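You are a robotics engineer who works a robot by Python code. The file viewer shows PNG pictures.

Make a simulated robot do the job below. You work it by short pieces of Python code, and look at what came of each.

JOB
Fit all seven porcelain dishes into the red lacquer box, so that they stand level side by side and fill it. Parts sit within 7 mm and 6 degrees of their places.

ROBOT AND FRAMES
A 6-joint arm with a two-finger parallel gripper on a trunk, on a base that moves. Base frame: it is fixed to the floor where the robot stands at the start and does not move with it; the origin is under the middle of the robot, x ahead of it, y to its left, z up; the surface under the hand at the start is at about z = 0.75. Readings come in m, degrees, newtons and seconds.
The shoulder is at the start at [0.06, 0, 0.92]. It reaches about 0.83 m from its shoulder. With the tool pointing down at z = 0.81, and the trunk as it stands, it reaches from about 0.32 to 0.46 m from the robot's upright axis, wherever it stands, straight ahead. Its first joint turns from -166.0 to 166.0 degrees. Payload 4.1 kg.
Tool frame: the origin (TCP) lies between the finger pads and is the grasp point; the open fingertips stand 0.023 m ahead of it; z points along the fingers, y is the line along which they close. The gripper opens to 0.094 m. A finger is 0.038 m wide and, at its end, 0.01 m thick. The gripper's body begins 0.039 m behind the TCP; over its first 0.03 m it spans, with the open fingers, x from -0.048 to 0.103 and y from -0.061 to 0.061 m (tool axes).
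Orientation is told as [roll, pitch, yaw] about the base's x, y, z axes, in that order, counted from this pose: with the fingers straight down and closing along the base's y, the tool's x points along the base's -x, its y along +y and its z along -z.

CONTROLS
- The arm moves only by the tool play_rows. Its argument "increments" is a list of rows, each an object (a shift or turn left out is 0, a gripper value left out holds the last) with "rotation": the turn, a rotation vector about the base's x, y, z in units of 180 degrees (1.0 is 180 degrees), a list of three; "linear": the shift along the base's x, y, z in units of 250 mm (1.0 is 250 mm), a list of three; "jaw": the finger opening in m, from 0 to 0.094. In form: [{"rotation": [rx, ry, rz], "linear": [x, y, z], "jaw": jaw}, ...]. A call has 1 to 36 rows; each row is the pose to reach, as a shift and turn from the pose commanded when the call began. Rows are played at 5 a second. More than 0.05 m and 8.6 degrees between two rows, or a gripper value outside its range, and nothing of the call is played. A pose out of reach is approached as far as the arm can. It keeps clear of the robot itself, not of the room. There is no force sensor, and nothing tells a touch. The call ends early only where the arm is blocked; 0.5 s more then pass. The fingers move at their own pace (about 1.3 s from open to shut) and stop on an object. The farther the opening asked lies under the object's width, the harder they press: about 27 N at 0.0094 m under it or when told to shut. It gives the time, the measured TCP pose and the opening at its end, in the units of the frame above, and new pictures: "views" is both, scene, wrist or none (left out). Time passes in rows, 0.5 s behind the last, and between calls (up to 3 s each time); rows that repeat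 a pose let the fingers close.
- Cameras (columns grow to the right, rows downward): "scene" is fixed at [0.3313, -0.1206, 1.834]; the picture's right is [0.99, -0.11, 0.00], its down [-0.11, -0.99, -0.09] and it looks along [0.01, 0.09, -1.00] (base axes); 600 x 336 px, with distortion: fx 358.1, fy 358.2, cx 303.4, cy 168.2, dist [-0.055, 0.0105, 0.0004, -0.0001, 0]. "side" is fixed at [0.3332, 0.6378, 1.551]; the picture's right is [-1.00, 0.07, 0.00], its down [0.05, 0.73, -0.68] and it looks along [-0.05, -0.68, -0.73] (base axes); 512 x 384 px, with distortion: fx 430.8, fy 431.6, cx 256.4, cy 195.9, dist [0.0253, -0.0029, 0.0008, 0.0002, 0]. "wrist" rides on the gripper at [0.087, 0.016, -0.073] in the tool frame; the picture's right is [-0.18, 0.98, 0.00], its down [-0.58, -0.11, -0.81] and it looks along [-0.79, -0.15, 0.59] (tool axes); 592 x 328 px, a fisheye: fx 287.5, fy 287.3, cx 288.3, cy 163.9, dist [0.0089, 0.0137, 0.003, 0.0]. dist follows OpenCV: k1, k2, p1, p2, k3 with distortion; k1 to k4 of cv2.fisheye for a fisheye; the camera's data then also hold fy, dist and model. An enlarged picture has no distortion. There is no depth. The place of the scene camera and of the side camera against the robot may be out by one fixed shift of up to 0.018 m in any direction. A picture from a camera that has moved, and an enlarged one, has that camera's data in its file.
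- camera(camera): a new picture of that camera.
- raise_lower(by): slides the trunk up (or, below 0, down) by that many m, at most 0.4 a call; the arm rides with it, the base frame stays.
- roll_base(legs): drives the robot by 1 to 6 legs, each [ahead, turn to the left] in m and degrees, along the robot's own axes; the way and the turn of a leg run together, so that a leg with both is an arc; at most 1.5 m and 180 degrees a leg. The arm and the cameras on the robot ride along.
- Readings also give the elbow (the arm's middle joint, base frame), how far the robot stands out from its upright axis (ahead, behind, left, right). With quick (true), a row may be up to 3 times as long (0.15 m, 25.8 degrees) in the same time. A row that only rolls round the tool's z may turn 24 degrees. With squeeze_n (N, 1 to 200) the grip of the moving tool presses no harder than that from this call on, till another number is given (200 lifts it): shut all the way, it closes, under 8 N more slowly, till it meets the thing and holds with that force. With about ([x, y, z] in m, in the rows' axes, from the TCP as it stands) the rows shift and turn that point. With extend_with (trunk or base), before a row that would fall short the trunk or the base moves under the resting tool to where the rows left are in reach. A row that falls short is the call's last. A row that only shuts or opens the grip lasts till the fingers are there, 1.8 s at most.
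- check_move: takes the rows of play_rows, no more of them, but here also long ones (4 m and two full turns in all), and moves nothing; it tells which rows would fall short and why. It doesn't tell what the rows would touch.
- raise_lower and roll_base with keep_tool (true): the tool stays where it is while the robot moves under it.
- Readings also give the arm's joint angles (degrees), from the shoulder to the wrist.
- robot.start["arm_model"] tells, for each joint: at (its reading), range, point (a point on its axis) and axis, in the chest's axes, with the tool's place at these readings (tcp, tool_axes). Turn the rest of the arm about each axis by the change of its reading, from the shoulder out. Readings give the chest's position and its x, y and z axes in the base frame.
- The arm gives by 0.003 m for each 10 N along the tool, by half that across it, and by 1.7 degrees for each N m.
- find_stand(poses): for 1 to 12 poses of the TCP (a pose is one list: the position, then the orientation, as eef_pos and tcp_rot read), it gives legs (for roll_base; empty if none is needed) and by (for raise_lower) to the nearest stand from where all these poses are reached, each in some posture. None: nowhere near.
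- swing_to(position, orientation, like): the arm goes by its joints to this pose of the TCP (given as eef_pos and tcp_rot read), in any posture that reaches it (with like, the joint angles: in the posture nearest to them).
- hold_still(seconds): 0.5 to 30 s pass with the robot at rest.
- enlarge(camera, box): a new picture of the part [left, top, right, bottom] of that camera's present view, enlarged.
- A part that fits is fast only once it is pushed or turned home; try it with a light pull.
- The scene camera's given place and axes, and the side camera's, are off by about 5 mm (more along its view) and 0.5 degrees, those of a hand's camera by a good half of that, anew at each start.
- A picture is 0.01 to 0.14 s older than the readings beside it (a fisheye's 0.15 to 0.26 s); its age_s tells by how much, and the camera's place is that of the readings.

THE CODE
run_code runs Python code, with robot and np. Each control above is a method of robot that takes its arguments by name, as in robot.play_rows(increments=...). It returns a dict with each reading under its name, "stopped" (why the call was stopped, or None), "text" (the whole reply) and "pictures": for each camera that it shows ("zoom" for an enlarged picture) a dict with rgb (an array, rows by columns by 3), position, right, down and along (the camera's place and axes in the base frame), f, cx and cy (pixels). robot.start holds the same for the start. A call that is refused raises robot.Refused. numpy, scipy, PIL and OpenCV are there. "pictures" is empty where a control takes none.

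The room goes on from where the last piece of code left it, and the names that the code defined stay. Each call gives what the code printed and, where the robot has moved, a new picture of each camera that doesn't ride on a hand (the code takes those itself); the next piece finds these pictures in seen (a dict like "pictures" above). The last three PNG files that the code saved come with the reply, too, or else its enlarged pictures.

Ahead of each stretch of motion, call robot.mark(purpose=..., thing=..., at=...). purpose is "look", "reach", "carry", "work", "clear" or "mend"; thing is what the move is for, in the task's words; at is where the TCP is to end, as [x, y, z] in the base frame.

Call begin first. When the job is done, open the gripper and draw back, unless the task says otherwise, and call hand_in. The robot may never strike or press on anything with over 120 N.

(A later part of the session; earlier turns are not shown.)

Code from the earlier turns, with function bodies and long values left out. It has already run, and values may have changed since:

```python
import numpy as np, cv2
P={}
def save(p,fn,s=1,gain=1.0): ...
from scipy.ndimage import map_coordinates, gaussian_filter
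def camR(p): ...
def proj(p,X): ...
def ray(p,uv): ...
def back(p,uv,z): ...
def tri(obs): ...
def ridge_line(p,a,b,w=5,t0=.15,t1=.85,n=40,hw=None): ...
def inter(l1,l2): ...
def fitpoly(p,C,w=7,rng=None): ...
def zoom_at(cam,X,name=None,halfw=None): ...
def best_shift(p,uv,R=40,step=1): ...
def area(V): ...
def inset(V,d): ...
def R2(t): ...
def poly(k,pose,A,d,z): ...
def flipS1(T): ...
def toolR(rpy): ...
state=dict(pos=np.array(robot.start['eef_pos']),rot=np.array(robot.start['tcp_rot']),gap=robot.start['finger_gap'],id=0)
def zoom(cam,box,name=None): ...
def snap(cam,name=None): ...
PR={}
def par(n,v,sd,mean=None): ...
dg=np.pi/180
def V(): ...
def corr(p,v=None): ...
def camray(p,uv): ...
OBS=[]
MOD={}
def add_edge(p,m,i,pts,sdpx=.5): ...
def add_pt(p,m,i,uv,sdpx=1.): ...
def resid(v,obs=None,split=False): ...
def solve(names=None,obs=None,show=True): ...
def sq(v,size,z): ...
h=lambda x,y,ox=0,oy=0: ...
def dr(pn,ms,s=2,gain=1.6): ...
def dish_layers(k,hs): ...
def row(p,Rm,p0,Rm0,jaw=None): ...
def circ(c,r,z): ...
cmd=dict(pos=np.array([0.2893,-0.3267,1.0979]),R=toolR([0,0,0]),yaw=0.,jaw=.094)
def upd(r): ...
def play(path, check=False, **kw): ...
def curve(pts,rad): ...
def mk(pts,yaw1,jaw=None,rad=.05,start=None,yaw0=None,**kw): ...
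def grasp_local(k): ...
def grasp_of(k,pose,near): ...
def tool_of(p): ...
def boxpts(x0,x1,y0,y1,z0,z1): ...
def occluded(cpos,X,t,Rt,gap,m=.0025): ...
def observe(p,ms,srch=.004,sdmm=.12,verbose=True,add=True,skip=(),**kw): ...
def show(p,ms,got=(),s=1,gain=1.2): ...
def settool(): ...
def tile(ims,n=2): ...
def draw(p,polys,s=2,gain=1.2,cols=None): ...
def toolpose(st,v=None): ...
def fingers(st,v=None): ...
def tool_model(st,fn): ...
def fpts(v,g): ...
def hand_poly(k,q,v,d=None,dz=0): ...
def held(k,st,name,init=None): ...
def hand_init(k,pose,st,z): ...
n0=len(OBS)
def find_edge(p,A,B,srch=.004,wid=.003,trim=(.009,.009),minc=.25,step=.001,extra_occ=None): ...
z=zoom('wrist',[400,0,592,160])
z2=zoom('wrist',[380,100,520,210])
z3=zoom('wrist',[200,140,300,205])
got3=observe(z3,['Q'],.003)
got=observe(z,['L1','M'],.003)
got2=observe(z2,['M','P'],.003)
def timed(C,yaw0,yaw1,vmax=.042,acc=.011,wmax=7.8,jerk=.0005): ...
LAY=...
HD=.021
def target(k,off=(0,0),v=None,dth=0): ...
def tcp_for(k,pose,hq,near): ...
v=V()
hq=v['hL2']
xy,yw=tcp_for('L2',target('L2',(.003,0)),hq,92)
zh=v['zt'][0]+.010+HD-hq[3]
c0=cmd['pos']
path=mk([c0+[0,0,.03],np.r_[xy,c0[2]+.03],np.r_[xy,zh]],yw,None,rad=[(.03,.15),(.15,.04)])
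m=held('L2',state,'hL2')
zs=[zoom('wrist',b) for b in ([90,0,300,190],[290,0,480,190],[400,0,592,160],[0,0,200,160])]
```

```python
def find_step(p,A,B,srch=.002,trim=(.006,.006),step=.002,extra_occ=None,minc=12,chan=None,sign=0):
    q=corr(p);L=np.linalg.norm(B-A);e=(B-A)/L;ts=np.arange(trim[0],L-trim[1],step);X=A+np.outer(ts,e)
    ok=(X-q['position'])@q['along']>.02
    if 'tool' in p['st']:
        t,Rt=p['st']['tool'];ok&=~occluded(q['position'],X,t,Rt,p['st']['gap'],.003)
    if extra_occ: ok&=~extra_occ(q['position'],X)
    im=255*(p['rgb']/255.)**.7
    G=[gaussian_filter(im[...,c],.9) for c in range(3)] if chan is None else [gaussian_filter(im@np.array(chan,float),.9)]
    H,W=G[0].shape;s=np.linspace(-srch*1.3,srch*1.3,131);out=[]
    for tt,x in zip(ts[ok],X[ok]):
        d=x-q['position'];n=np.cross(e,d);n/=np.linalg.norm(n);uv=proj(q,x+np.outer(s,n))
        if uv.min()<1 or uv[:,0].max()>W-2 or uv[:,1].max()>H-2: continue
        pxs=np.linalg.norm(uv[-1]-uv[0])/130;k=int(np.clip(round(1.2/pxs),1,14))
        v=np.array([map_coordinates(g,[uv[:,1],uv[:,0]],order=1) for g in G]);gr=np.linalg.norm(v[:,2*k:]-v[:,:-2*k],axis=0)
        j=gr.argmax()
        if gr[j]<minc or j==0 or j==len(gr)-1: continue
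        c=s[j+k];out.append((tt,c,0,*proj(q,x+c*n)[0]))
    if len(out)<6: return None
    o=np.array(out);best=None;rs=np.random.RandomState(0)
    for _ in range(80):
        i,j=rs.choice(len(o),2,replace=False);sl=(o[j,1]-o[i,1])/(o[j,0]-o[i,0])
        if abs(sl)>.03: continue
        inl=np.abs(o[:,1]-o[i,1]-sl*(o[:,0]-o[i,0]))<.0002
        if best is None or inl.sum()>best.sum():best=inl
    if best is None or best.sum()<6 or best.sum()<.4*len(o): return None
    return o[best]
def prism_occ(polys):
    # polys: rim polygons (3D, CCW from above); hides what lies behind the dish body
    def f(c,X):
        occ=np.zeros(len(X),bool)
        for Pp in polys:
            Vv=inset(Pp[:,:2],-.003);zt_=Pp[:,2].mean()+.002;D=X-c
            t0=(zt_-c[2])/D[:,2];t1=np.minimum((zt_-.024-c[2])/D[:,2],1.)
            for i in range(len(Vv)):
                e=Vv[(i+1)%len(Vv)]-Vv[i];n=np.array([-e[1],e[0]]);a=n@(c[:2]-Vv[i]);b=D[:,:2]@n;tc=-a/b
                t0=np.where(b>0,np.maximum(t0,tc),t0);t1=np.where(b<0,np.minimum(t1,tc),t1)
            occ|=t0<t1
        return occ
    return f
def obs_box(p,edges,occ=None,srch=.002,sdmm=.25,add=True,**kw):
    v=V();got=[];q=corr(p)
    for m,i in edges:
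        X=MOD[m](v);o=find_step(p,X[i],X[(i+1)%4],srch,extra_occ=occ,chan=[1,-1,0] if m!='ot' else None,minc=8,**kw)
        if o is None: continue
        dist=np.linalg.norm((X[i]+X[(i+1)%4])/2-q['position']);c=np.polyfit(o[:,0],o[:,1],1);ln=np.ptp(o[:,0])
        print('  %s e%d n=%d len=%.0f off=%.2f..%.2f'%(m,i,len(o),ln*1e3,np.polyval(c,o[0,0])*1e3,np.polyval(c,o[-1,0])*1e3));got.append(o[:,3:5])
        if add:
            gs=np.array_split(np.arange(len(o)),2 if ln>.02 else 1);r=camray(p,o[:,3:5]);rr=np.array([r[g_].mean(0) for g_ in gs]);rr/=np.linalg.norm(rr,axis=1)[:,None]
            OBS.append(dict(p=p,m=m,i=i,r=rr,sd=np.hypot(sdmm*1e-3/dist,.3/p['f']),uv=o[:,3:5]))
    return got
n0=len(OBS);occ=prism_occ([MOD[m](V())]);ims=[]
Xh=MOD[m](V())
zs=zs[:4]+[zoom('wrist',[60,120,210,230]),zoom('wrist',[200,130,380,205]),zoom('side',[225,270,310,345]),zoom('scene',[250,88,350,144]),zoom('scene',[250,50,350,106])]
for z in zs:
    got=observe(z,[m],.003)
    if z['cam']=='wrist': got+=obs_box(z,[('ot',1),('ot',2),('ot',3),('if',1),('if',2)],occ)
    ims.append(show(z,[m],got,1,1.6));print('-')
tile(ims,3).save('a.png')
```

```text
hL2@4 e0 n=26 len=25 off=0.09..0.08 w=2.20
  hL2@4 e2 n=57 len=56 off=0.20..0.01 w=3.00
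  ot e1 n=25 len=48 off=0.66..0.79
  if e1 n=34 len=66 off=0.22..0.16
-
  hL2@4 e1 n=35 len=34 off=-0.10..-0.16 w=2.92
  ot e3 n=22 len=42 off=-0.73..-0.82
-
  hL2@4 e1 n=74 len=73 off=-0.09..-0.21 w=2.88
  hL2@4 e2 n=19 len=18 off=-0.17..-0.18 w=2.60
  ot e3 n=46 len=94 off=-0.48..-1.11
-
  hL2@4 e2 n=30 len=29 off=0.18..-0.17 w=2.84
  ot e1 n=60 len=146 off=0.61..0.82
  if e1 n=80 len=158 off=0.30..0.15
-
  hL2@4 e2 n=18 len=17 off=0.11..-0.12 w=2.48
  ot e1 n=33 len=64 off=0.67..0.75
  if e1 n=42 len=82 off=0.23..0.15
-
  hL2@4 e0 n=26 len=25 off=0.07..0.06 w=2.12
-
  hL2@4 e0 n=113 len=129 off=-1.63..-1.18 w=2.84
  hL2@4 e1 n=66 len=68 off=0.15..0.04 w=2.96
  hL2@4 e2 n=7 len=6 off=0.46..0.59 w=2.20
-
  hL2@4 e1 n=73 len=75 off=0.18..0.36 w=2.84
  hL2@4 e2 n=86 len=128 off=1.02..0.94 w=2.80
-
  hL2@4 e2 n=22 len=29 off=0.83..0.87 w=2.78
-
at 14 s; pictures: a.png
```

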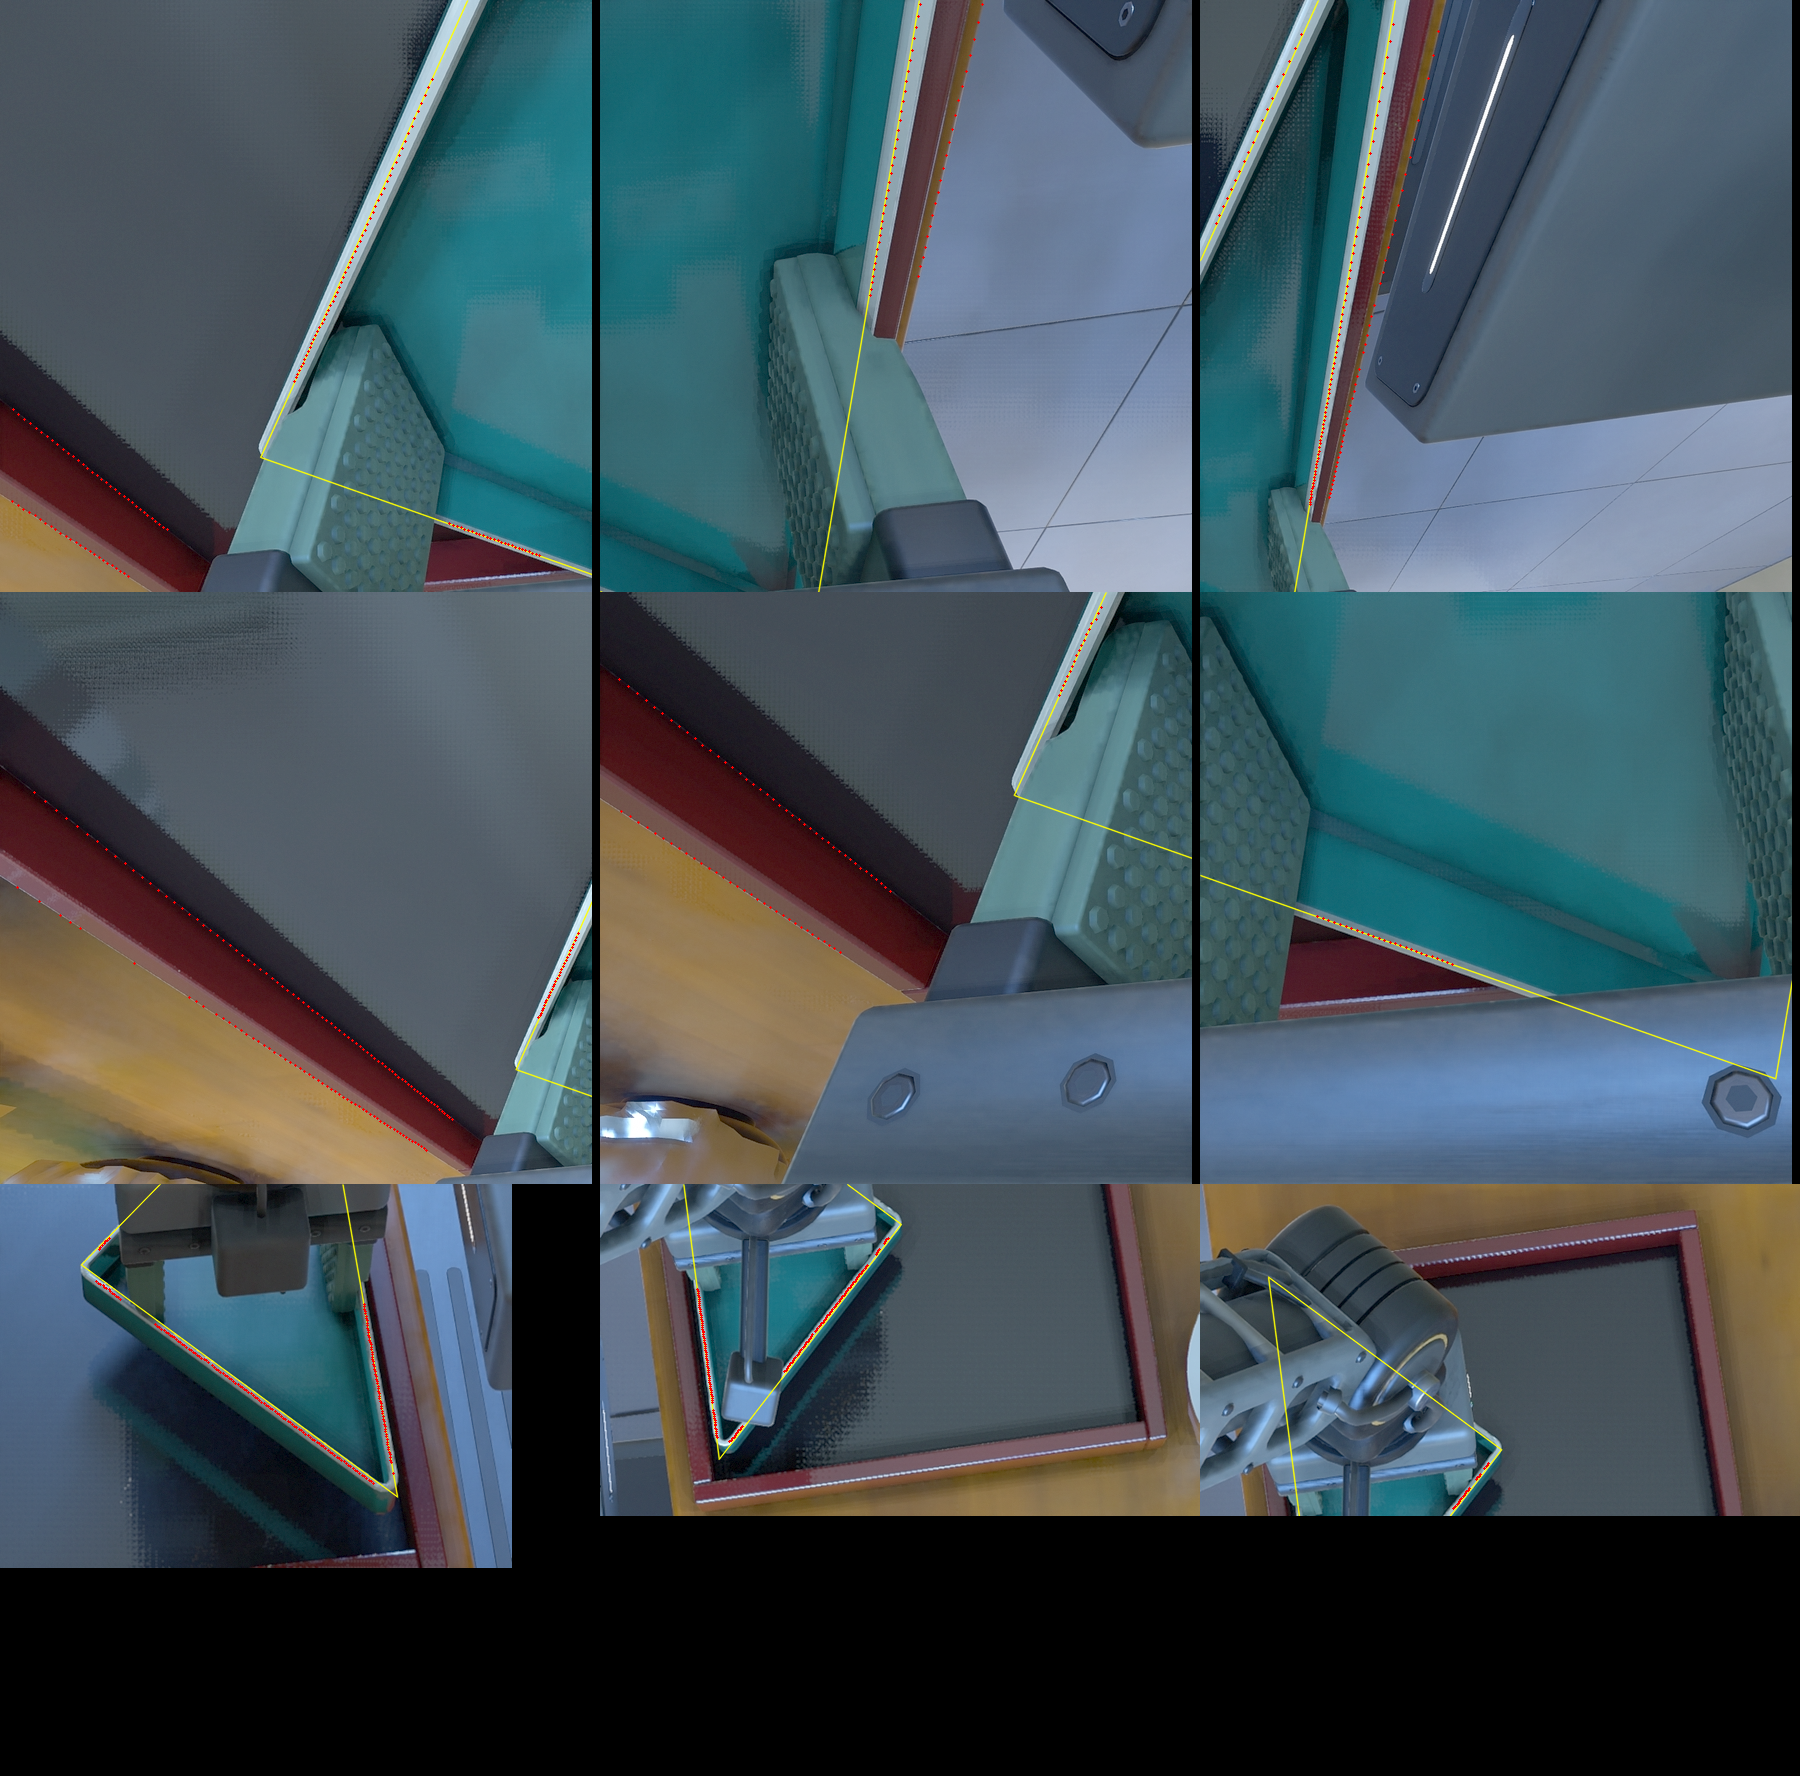

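```python
OBS[n0:]=[o for o in OBS[n0:] if not (o['m']=='ot' and o['i']==3)]
def obs_box(p,edges,occ=None,srch=.002,sdmm=.3,add=True,chan='auto',**kw):
    v=V();got=[];q=corr(p)
    for m,i in edges:
        X=MOD[m](v);ch=([1,-1,0] if m!='ot' else [0,1,-1]) if chan=='auto' else chan
        o=find_step(p,X[i],X[(i+1)%4],srch,extra_occ=occ,chan=ch,minc=8,**kw)
        if o is None: continue
        dist=np.linalg.norm((X[i]+X[(i+1)%4])/2-q['position']);c=np.polyfit(o[:,0],o[:,1],1);ln=np.ptp(o[:,0])
        print('  %s e%d n=%d len=%.0f off=%.2f..%.2f'%(m,i,len(o),ln*1e3,np.polyval(c,o[0,0])*1e3,np.polyval(c,o[-1,0])*1e3));got.append(o[:,3:5])
        if add:
            gs=np.array_split(np.arange(len(o)),2 if ln>.02 else 1);r=camray(p,o[:,3:5]);rr=np.array([r[g_].mean(0) for g_ in gs]);rr/=np.linalg.norm(rr,axis=1)[:,None]
            OBS.append(dict(p=p,m=m,i=i,r=rr,sd=np.hypot(sdmm*1e-3/dist,.3/p['f']),uv=o[:,3:5]))
    return got
PR['n_4'][2][:]=[.0007,.0007,.001,.15*dg,.15*dg,.15*dg]
import time;t0=time.time();solve();print(time.time()-t0)
print([(o['m'],o['p']['cam'],np.round(r,1).tolist()) for o,r in zip(OBS[n0:],resid(V(),OBS[n0:],True))])
def pose_of(k,X,v=None):
    v=v or V();L=poly(k,[0,0,0],v['A'][0],v['d'][0],0)[:,:2];c=X[:,:2].mean(0)-0;Y=X[:,:2]-c;L0=L-L.mean(0)
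    th=np.arctan2(np.sum(L0[:,0]*Y[:,1]-L0[:,1]*Y[:,0]),np.sum(L0*Y));return np.r_[c-R2(th)@L.mean(0),th]
def dev(k,m,v=None):
    v=v or V();X=MOD[m](v);ps=pose_of(k,X,v);t=target(k,v=v);mm=90 if k=='Q' else 180 if k=='P' else 360
    d=R2(v['box'][2]).T@(ps[:2]-t[:2]);a=(np.degrees(ps[2]-t[2])+mm/2)%mm-mm/2
    print(k,'off from place (box axes) mm',(d*1e3).round(2),'deg %.2f'%a,'rim above box floor mm',((X[:,2]-v['zf'][0])*1e3).round(1));return d,a,X[:,2].mean()
dev('L2',m)
g=obs_box(zs[1],[('ot',3)],None,.003,add=False);tile([show(zs[1],['ot'],g,2,1.6)],1).save('a.png')
```

```text
shift [ 0.0004  0.0075 -0.0062] +- [0.0032 0.0035 0.0041]
scene [-0.0026 -0.0002  0.0022  0.0076 -0.0037 -0.0021] +- [0.0031 0.0033 0.004  0.002  0.0024 0.0017]
side [-0.0026  0.0004 -0.001  -0.001  -0.0012  0.002 ] +- [0.003  0.0032 0.0042 0.0007 0.0013 0.0013]
wrist [ 0.0004  0.0007  0.0043  0.0028 -0.0027  0.0021] +- [0.0002 0.0005 0.0009 0.0017 0.0018 0.0015]
A [0.2204] +- [0.0007]
d [0.0024] +- [0.0001]
zr [0.7748] +- [0.0014]
p_S1 [ 0.3149 -0.0534  0.6459] +- [0.0006 0.0006 0.0032]
p_M [ 0.4387 -0.0803  3.7002] +- [0.0008 0.0006 0.0023]
p_P [ 0.5618 -0.1091 -1.798 ] +- [0.001  0.0007 0.0021]
p_L1 [ 0.324  -0.1752 -1.5356] +- [0.0007 0.0005 0.0021]
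p_L2 [ 0.4639 -0.2604  1.1693] +- [0.0009 0.0005 0.002 ]
p_Q [ 0.577  -0.2916 -1.8867] +- [0.0011 0.0006 0.0031]
p_S2 [ 0.324  -0.3233  4.1388] +- [0.0008 0.0006 0.0039]
box [0.3482 0.2018 0.0338] +- [0.0007 0.001  0.0017]
Bi [0.2201] +- [0.0005]
Bo [0.2399] +- [0.0006]
zt [0.7771] +- [0.0014]
zf [0.759] +- [0.0015]
z0 [0.7504] +- [0.0016]
n_0 [ 0.0001 -0.     -0.0001  0.0003  0.0002  0.0003] +- [0.0005 0.0005 0.0005 0.0017 0.0016 0.0015]
n_1 [ 0.0002 -0.0002  0.0021 -0.0026 -0.0003  0.0003] +- [0.0005 0.0005 0.0008 0.0016 0.0019 0.0016]
fg [ 0.0184  0.0225  0.0009 -0.0291  0.0178  0.0138  0.0015] +- [0.0002 0.0006 0.0002 0.0007 0.0008 0.0005 0.001 ]
n_2 [ 0. -0.  0.  0.  0.  0.] +- [0.0005 0.0005 0.0005 0.0021 0.0021 0.0021]
n_3 [-0.0004 -0.0001 -0.0046 -0.0014  0.0003  0.0006] +- [0.0005 0.0006 0.001  0.0025 0.0022 0.0021]
hL2 [-0.0015  0.008   0.7754 -0.0076  0.0075  0.0036] +- [0.0008 0.0003 0.0021 0.001  0.0104 0.008 ]
n_4 [-0.      0.0002  0.0003 -0.0003 -0.0008  0.    ] +- [0.0006 0.0006 0.0008 0.0021 0.0022 0.0018]
rms 0.5434038714394495
5.638579607009888
[('hL2@4', 'wrist', [-0.4, -0.4]), ('hL2@4', 'wrist', [-1.1, -0.1]), ('ot', 'wrist', [0.0, -0.3]), ('if', 'wrist', [0.0, 0.1]), ('hL2@4', 'wrist', [0.8, 0.7]), ('hL2@4', 'wrist', [0.5, 0.2]), ('hL2@4', 'wrist', [0.7]), ('hL2@4', 'wrist', [-0.5, 0.9]), ('ot', 'wrist', [0.0, -0.2]), ('if', 'wrist', [-0.1, 0.0]), ('hL2@4', 'wrist', [0.3]), ('ot', 'wrist', [0.1, -0.2]), ('if', 'wrist', [0.0, 0.1]), ('hL2@4', 'wrist', [-0.2, -0.2]), ('hL2@4', 'side', [0.8, 0.4]), ('hL2@4', 'side', [0.5, 0.6]), ('hL2@4', 'side', [0.8]), ('hL2@4', 'scene', [0.4, 0.0]), ('hL2@4', 'scene', [0.1, -0.2]), ('hL2@4', 'scene', [0.3, 0.1])]
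L2 off from place (box axes) mm [5.36 0.69] deg -0.19 rim above box floor mm [48.2 47.8 49.2]
  ot e3 n=19 len=40 off=-0.99..-1.08
at 14 s; pictures: a.png
```

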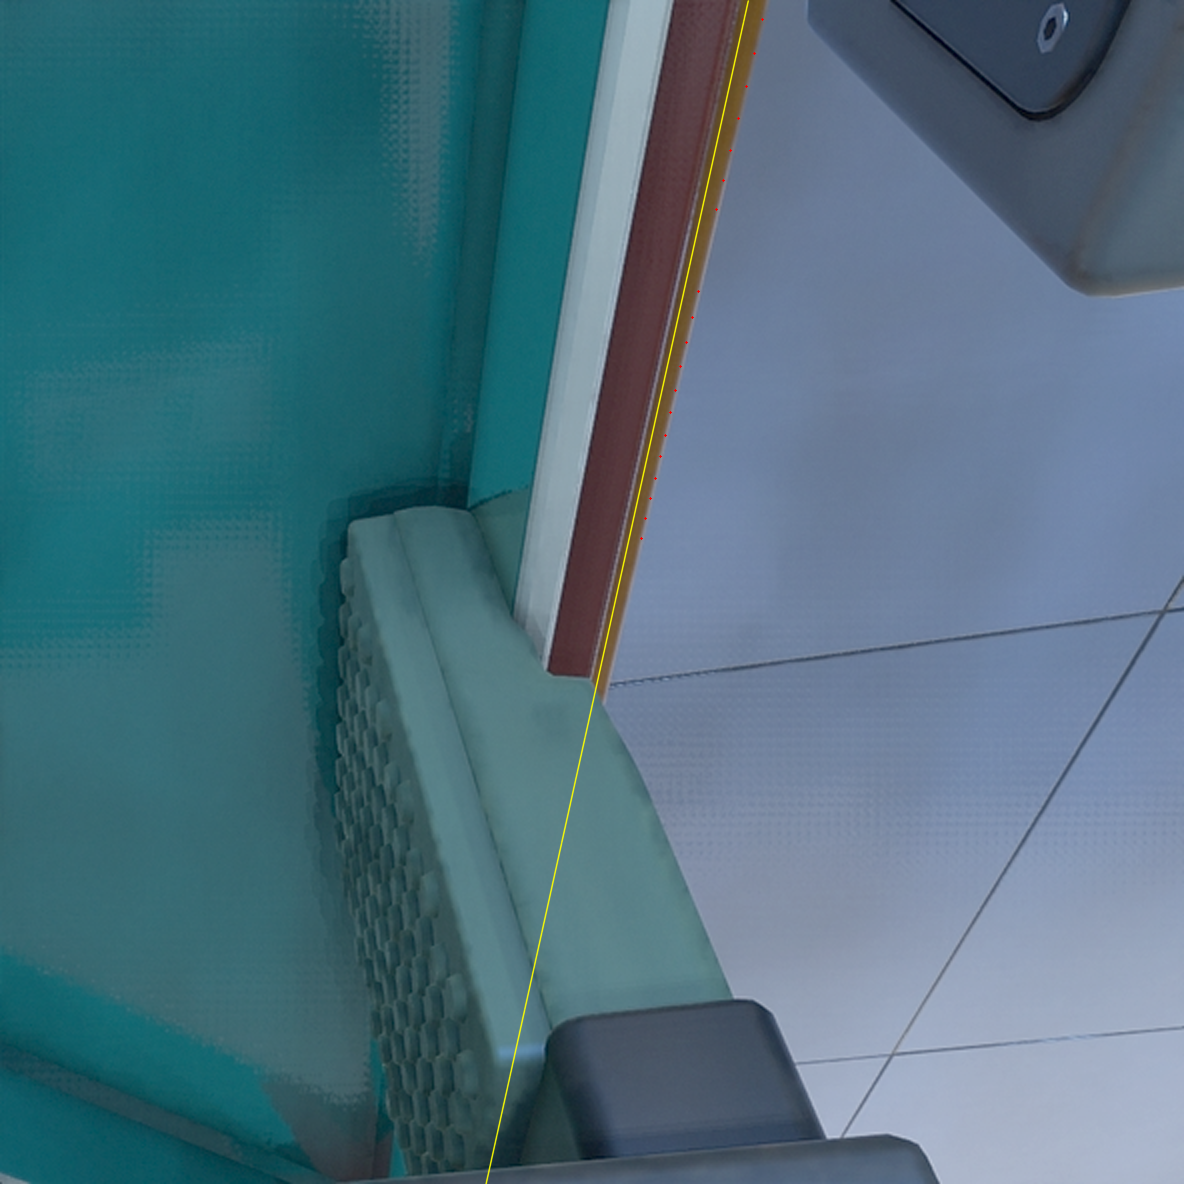

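```python
def place_path(k,m,off=(0,0),via=None,hd=.0215,dth=0):
    v=V();d,a,zr_=dev(k,m);Rb=R2(v['box'][2]);X=MOD[m](v);c=pose_of(k,X)[:2];t=toolpose(state)[0][:2]
    da=np.radians(dth-a);sh=Rb@(np.array(off)-d)-(R2(da)@(c-t)-(c-t));dz=v['zf'][0]+hd-zr_
    c0=cmd['pos'];end=c0+np.r_[sh,dz];s1=sh+(Rb@(np.array(via)-np.array(off)) if via is not None else 0)
    y0=cmd['yaw'];y1=y0+np.degrees(da)
    # fraction of the drop, and lateral shift, row by row
    top=zr_-hd-(v['zf'][0]+.022)   # free drop before reaching the rims
    zs_=[-max(top-.004,.001)*.5,-max(top-.003,.002),-max(top,.002)-.004,dz+.011,dz+.006,dz+.0025,dz+.0007,dz]
    lat=[s1*.7,s1,s1,s1*.85+sh*.15,s1*.45+sh*.55,s1*.12+sh*.88,sh,sh];ys=[y0+.7*(y1-y0)]+[y1]*7
    print('shift mm',(sh*1e3).round(2),'dz',round(dz*1e3,1),'dyaw %.2f'%(y1-y0),'top',top)
    return [(c0+np.r_[l,z_],y,None) for l,z_,y in zip(lat,zs_,ys)]
path=place_path('L2',m,off=(-.0003,0),via=(.0025,0))
robot.mark(purpose='carry',thing='large triangular dish',at=[float(x) for x in path[-1][0]])
play(path);w=settool();PR['n_%d'%state['id']][2][:]=[.0007,.0007,.001,.15*dg,.15*dg,.15*dg]
m=held('L2',state,'hL2b',PR['hL2'][0]);n0=len(OBS);occ=prism_occ([MOD[m](V())]);ims=[]
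zs=[zoom('wrist',b) for b in ([90,0,300,190],[290,0,480,190],[400,0,592,160],[0,0,200,160],[200,130,380,205])]+[zoom('side',[225,280,310,355]),zoom('scene',[250,88,350,144])]
for z in zs:
    got=observe(z,[m],.003)
    if z['cam']=='wrist': got+=obs_box(z,[('ot',1),('ot',2),('if',1),('if',2)],occ)
    ims.append(show(z,[m,'ot'],got,1,1.6));print('-')
solve(['hL2b','n_%d'%state['id']],OBS[n0:]);dev('L2',m)
tile([ims[i] for i in (1,3,5,6)],2).save('a.png')
```

```text
L2 off from place (box axes) mm [5.36 0.69] deg -0.19 rim above box floor mm [48.2 47.8 49.2]
shift mm [-5.64 -0.86] dz -26.9 dyaw 0.19 top 0.004896450523152018
t 15.8 stopped None pos [0.2812 0.2011 0.7899] rot [ 0.2  0.2 92.9] gap 0.0627 | err mm [ 0.7 -0.7  0.4] yaw cmd 92.81 chest [-0.0007  0.0009  0.9202] q [-42.2, 8.1, 0.0, 137.5, 0.0, 34.6, -50.6]
tool from cam: err mm [ 2.38 -1.44 -0.31] rot err deg [-0.13  0.12  0.03]
  hL2b@5 e0 n=27 len=26 off=0.08..0.04 w=2.20
  hL2b@5 e2 n=59 len=59 off=0.13..0.07 w=2.96
  if e1 n=19 len=36 off=-0.37..-0.38
-
  hL2b@5 e1 n=35 len=34 off=-0.11..-0.04 w=2.84
-
  hL2b@5 e1 n=73 len=72 off=-0.05..0.01 w=2.80
  hL2b@5 e2 n=19 len=18 off=-0.08..-0.11 w=2.52
-
  hL2b@5 e2 n=30 len=29 off=0.17..-0.19 w=2.84
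  ot e1 n=44 len=88 off=-0.77..-0.60
  if e1 n=66 len=130 off=-0.45..-0.37
-
  hL2b@5 e0 n=27 len=26 off=0.03..0.02 w=2.12
-
  hL2b@5 e0 n=112 len=129 off=-0.98..-0.67 w=2.80
  hL2b@5 e1 n=63 len=68 off=-0.27..-0.29 w=2.80
  hL2b@5 e2 n=8 len=7 off=0.84..0.91 w=2.24
-
  hL2b@5 e1 n=74 len=74 off=-0.22..-0.23 w=2.80
  hL2b@5 e2 n=83 len=129 off=0.95..1.12 w=2.76
-
hL2b [-0.0012  0.0078  0.7777 -0.0072  0.0154  0.0141] +- [0.0003 0.0003 0.0018 0.0003 0.0109 0.0081]
n_5 [-0.0004  0.0008 -0.0001 -0.      0.001  -0.001 ] +- [0.0003 0.0004 0.0003 0.0023 0.0019 0.0017]
rms 0.4391251740751413
L2 off from place (box axes) mm [-0.01  0.29] deg 0.41 rim above box floor mm [21.6 21.8 25.2]
at 16 s; pictures: scene, side, a.png
```

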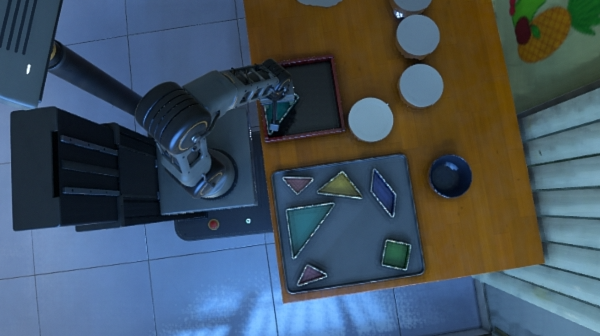

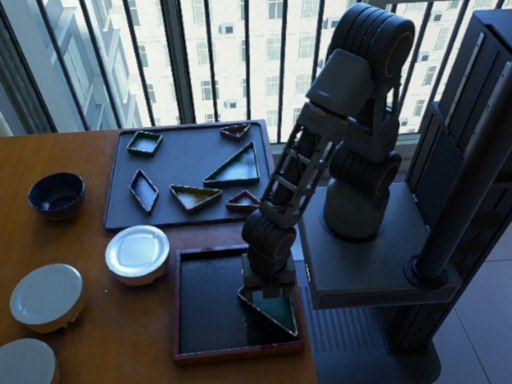

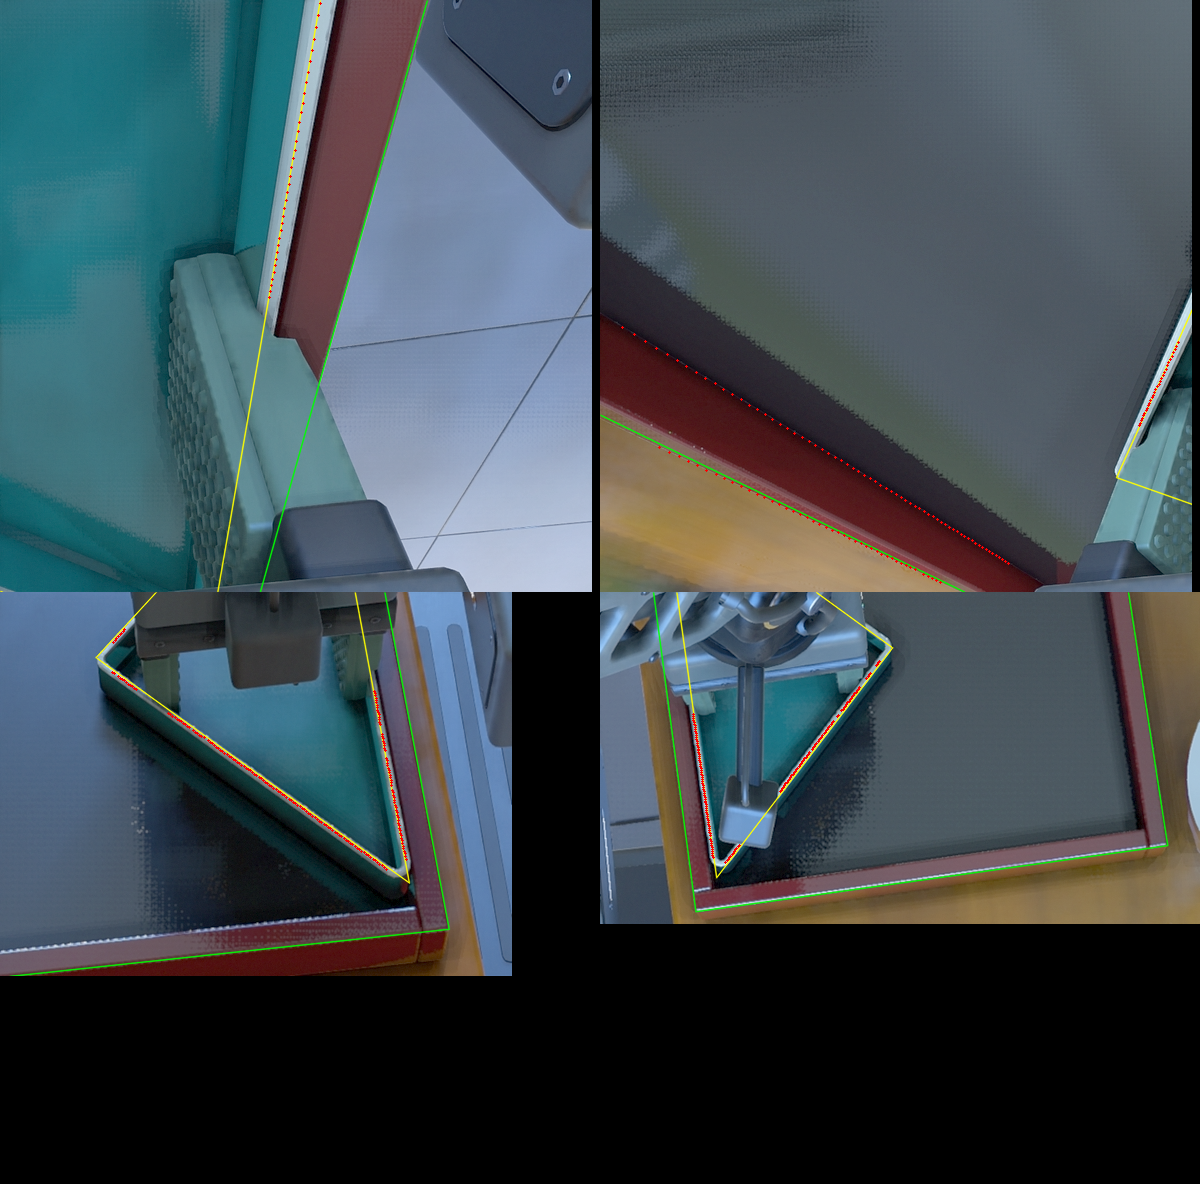

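```python
del OBS[n0:];PR.pop('hL2b')
def release(jaw,at_up=.045,thing=''):
    robot.mark(purpose='clear',thing=thing,at=[float(cmd['pos'][0]),float(cmd['pos'][1]),float(cmd['pos'][2]+at_up)])
    return play([(cmd['pos'].copy(),cmd['yaw'],jaw)])
def reach(k,near,jaw_in,thing,hover=0.,spread=True,bias=(0,0,0),jaw_keep_rows=3):
    xy,yw,jw=grasp_of(k,PR['p_'+k][0],near);g=np.r_[xy,PR['zr'][0][0]+.010]+np.array(bias);c0=cmd['pos'];zt_=.862
    path=mk([np.r_[c0[:2],zt_],np.r_[g[:2],zt_],g+[0,0,hover]],yw,jaw_in,rad=[(.04,.10),(.10,.04-hover*.3)])
    path=[(p,y,cmd['jaw'] if i<jaw_keep_rows else j) for i,(p,y,j) in enumerate(path)]
    if spread: path+=[(path[-1][0],yw,round(jw+.0065,4))]
    txt=play(path,check=True);print(k,g,yw,jw,len(path),txt)
    assert 'every row' in txt
    robot.mark(purpose='reach',thing=thing,at=[float(x) for x in g]);return play(path)
release(.052,thing='large triangular dish')
reach('L1',47,.052,'second large triangular dish')
w=settool()
def boxpics():
    return [zoom('scene',[250,50,350,106]),zoom('scene',[250,92,350,148]),zoom('side',[165,235,255,303]),zoom('side',[220,232,310,300]),zoom('side',[162,300,252,368]),zoom('side',[225,297,315,365])]
def add_placed(k):
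    par('b_'+k,target(k),[.01,.01,.1])
    if 'zb' not in PR: par('zb',PR['zf'][0][0]+.0215,.01)
    MOD['b'+k]=(lambda k:lambda v:poly(k,v['b_'+k],v['A'][0],v['d'][0],v['zb'][0]))(k)
add_placed('L2');bp=boxpics()
tile([dr(z,['bL2','ot'],1,1.6) for z in bp],2).save('a.png')
```

```text
t 16.3 stopped None pos [0.2812 0.2012 0.7897] rot [-0.1  0.2 92.8] gap 0.0521 | err mm [ 0.7 -0.6  0.2] yaw cmd 92.81 chest [-0.0006  0.0009  0.9201] q [-42.3, 8.1, 0.0, 137.6, -0.3, 34.4, -50.2]
L1 [ 0.3181 -0.1697  0.7848] 47.01804126674159 0.06177647585687858 18 every row is in reach
t 24.8 stopped None pos [ 0.3193 -0.1707  0.7834] rot [ 0.1 -0.1 47. ] gap 0.0633 | err mm [ 1.2 -1.  -1.4] yaw cmd 47.02 chest [-0.0006  0.0008  0.9201] q [33.4, 10.5, 0.0, 135.6, 0.1, 34.1, -80.4]
tool from cam: err mm [ 1.19 -0.58 -1.12] rot err deg [0.19 0.13 0.02]
at 25 s; pictures: scene, side, a.png
```

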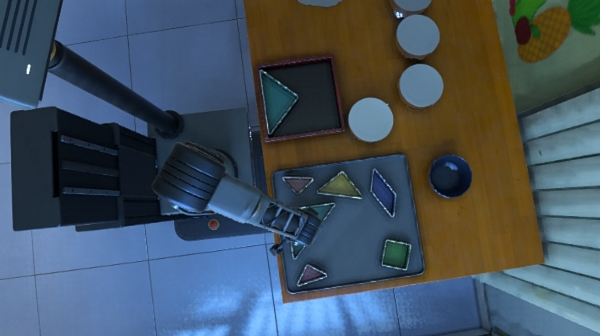

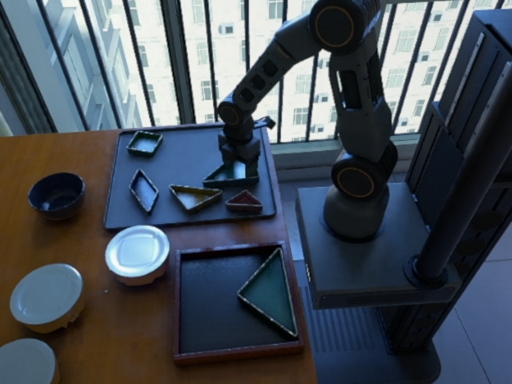

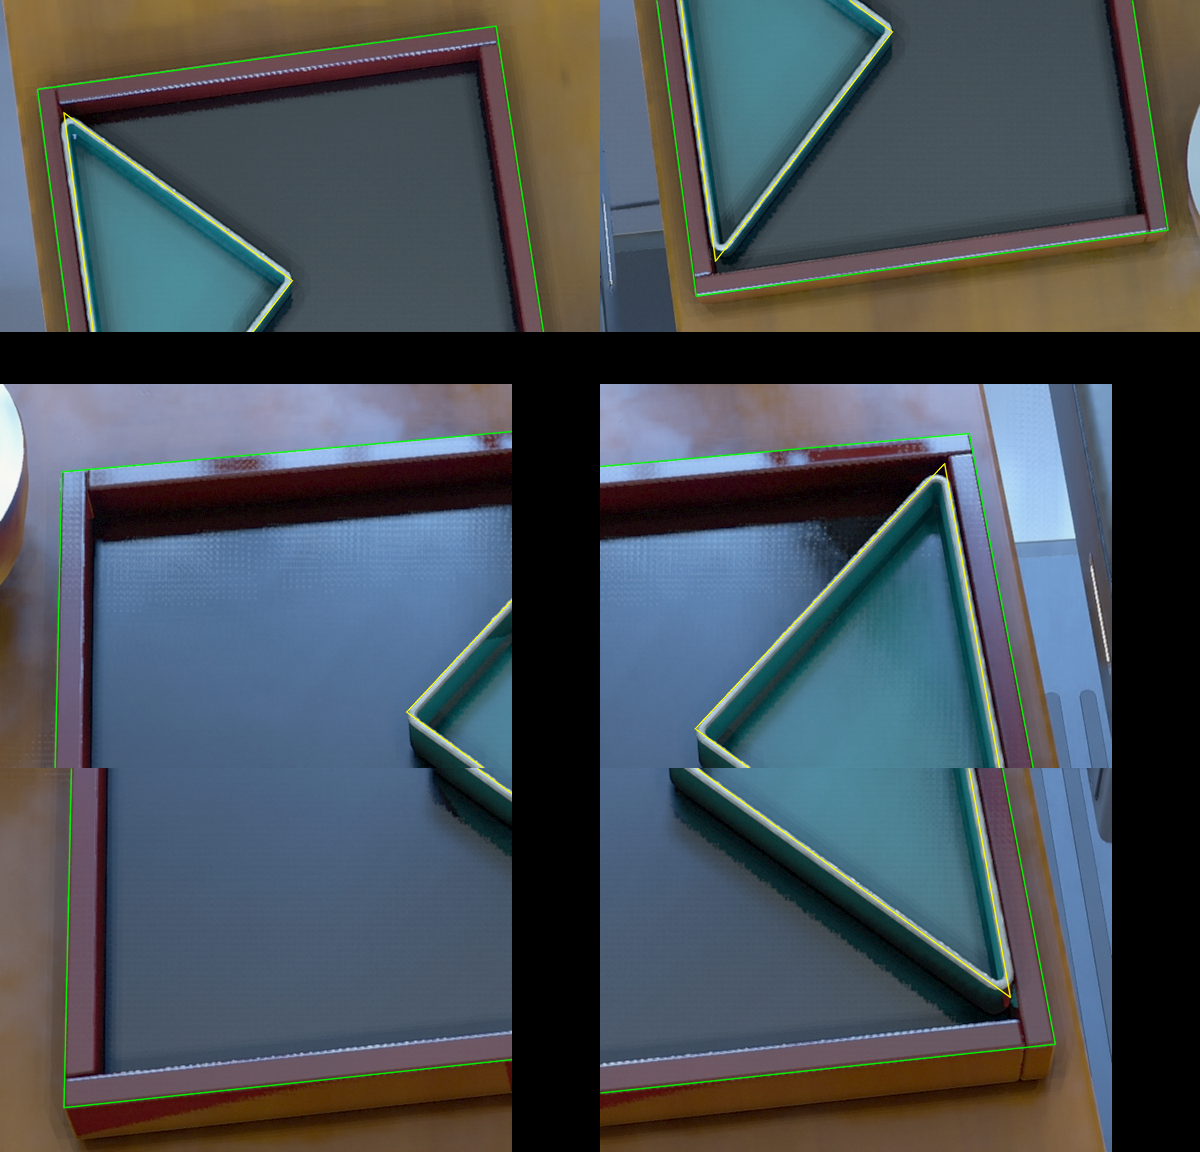

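```python
def box_shift(bp):
    out=[]
    for z,ref,rois in ((bp[0],P['bx_a'],[(25,70,58,110),(470,15,510,44)]),(bp[1],P['bx_b'],[(85,280,130,310),(548,205,580,245)])):
        for x0,y0,x1,y1 in rois:
            a=ref['rgb'].astype(np.float32).sum(2);b=z['rgb'].astype(np.float32).sum(2)
            r=cv2.matchTemplate(b[y0-12:y1+12,x0-12:x1+12],a[y0:y1,x0:x1],cv2.TM_CCOEFF_NORMED);j,i=np.unravel_index(r.argmax(),r.shape)
            f=lambda l,c,rr:(l-rr)/(2*(l-2*c+rr))
            out.append([(i-12+f(*r[j,i-1:i+2]))*.5,(j-12+f(*r[j-1:j+2,i]))*.5] if 0<i<24 and 0<j<24 else [99,99])
    print('box corner shifts mm',np.round(out,2).tolist())
box_shift(bp)
for z in bp: observe(z,['bL2'],.002)
m=held('L1',state,'hL1',hand_init('L1',PR['p_L1'][0],state,PR['zr'][0][0]));PR['hL1'][2][4:]=.5*dg;print(PR['hL1'][0])
WB=([90,0,300,190],[290,0,480,190],[400,0,592,160],[0,0,200,160],[200,130,380,205])
zs=[zoom('wrist',b) for b in WB]+[zoom('wrist',[400,110,592,230]),zoom_at('side',MOD[m](V())),zoom_at('scene',MOD[m](V()))];ims=[]
occ=prism_occ([MOD[m](V())])
for z in zs:
    got=observe(z,[m],.003)
    if z['cam']=='wrist': got+=observe(z,['M','P','Q','S1','S2'],.002,extra_occ=occ)
    ims.append(show(z,[m],got,1,1.3));print('-')
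solve();dev('L2','bL2');tile(ims,3).save('a.png')
```

```text
box corner shifts mm [[-0.01, -0.01], [-0.01, -0.02], [-0.01, 0.0], [0.01, -0.0]]
  bL2 e0 n=128 len=129 off=-0.80..0.27 w=2.80
  bL2 e1 n=103 len=106 off=-1.10..-0.10 w=2.76
  bL2 e2 n=22 len=21 off=1.13..1.38 w=2.76
  bL2 e0 n=14 len=13 off=-1.06..-0.93 w=2.78
  bL2 e1 n=126 len=125 off=-0.43..0.57 w=2.76
  bL2 e2 n=129 len=128 off=0.15..1.44 w=2.76
  bL2 e0 n=22 len=21 off=-0.96..-0.78 w=2.86
  bL2 e2 n=46 len=46 off=0.69..1.06 w=2.56
  bL2 e0 n=12 len=11 off=-0.96..-0.90 w=2.80
  bL2 e1 n=121 len=120 off=-0.17..0.81 w=2.84
  bL2 e2 n=129 len=128 off=-0.18..1.13 w=2.56
  bL2 e0 n=9 len=8 off=-0.71..-0.82 w=2.76
  bL2 e0 n=120 len=119 off=-0.92..0.12 w=2.80
  bL2 e1 n=75 len=74 off=-0.87..-0.16 w=2.88
[-0.0004 -0.0068 -2.3566 -0.0089  0.      0.    ]
  hL1@7 e0 n=16 len=15 off=0.81..0.90 w=2.84
  hL1@7 e1 n=55 len=119 off=-1.62..-1.08 w=2.44
-
  hL1@7 e0 n=56 len=63 off=0.35..0.84 w=2.88
  hL1@7 e2 n=24 len=23 off=1.03..1.11 w=2.28
  S1 e2 n=14 len=13 off=-0.01..0.00 w=2.08
-
  hL1@7 e0 n=55 len=62 off=0.28..0.83 w=2.88
-
  hL1@7 e0 n=19 len=18 off=0.98..1.07 w=2.84
  hL1@7 e1 n=69 len=68 off=-1.69..-1.50 w=2.44
-
  hL1@7 e2 n=24 len=23 off=0.99..1.06 w=2.24
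-
  hL1@7 e0 n=9 len=8 off=0.40..0.47 w=3.04
  S1 e1 n=9 len=8 off=-0.06..-0.21 w=2.24
  S1 e2 n=14 len=13 off=-0.07..-0.04 w=2.16
-
  hL1@7 e0 n=16 len=15 off=0.49..0.54 w=2.36
  hL1@7 e1 n=65 len=64 off=-1.12..-0.75 w=2.28
  hL1@7 e2 n=79 len=129 off=0.48..0.25 w=2.48
-
  hL1@7 e0 n=44 len=44 off=1.20..1.41 w=2.88
  hL1@7 e1 n=99 len=190 off=-2.00..-0.89 w=2.68
  hL1@7 e2 n=88 len=94 off=0.46..0.83 w=2.84
-
shift [ 0.0001  0.0072 -0.006 ] +- [0.0031 0.0034 0.0041]
scene [-0.0027 -0.      0.0022  0.0081 -0.0033 -0.002 ] +- [0.003  0.0032 0.004  0.0019 0.0023 0.0016]
side [-0.0026  0.0004 -0.0014 -0.0013 -0.0015  0.002 ] +- [0.003  0.0032 0.0041 0.0007 0.0012 0.0012]
wrist [ 0.0005  0.0007  0.0044  0.0028 -0.0027  0.0018] +- [0.0002 0.0005 0.0008 0.0016 0.0017 0.0014]
A [0.2204] +- [0.0006]
d [0.0024] +- [0.0001]
zr [0.7747] +- [0.001]
p_S1 [ 0.3149 -0.0535  0.6458] +- [0.0005 0.0006 0.0031]
p_M [ 0.4388 -0.0803  3.7002] +- [0.0007 0.0006 0.0022]
p_P [ 0.5619 -0.1092 -1.7979] +- [0.0008 0.0007 0.002 ]
p_L1 [ 0.324  -0.1753 -1.5356] +- [0.0006 0.0005 0.002 ]
p_L2 [ 0.464  -0.2605  1.1691] +- [0.0008 0.0005 0.0019]
p_Q [ 0.5772 -0.2917 -1.8869] +- [0.001  0.0006 0.0031]
p_S2 [ 0.324  -0.3234  4.1387] +- [0.0007 0.0005 0.0038]
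box [0.3482 0.2018 0.0339] +- [0.0007 0.0009 0.0017]
Bi [0.2202] +- [0.0005]
Bo [0.24] +- [0.0005]
zt [0.777] +- [0.0011]
zf [0.7589] +- [0.0011]
z0 [0.7504] +- [0.0013]
n_0 [ 0.0001 -0.     -0.      0.0003  0.0002  0.0001] +- [0.0004 0.0004 0.0005 0.0016 0.0016 0.0014]
n_1 [ 0.0002 -0.0003  0.0021 -0.0024 -0.0002  0.0001] +- [0.0004 0.0004 0.0005 0.0015 0.0018 0.0015]
fg [ 0.0183  0.0225  0.0009 -0.0291  0.0178  0.0138  0.0016] +- [0.0002 0.0006 0.0002 0.0007 0.0008 0.0005 0.001 ]
n_2 [-0.  0.  0.  0.  0.  0.] +- [0.0005 0.0005 0.0005 0.0021 0.0021 0.0021]
n_3 [-0.0004 -0.0002 -0.0046 -0.0013  0.0003  0.0003] +- [0.0005 0.0006 0.0008 0.0025 0.0021 0.0021]
hL2 [-0.0014  0.008   0.7758 -0.0076  0.0087  0.0039] +- [0.0007 0.0003 0.0021 0.0009 0.01   0.0077]
n_4 [-0.      0.0001  0.0003 -0.0001 -0.0009  0.0005] +- [0.0006 0.0006 0.0006 0.0021 0.0021 0.0018]
n_5 [-0. -0. -0.  0.  0. -0.] +- [0.0007 0.0007 0.001  0.0026 0.0026 0.0026]
n_7 [ 0.0001  0.0002 -0.     -0.0006 -0.0005  0.0002] +- [0.0003 0.0004 0.0004 0.0018 0.0019 0.0017]
b_L2 [0.2746 0.2004 2.3993] +- [0.0006 0.0009 0.0018]
zb [0.7805] +- [0.001]
hL1 [-0.0007 -0.0083 -2.3508 -0.009  -0.0079 -0.0001] +- [0.0006 0.0003 0.0024 0.0009 0.0043 0.0043]
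rms 0.5279576903217594
L2 off from place (box axes) mm [-0.14  1.09] deg 0.53 rim above box floor mm [21.6 21.6 21.6]
at 25 s; pictures: a.png
```

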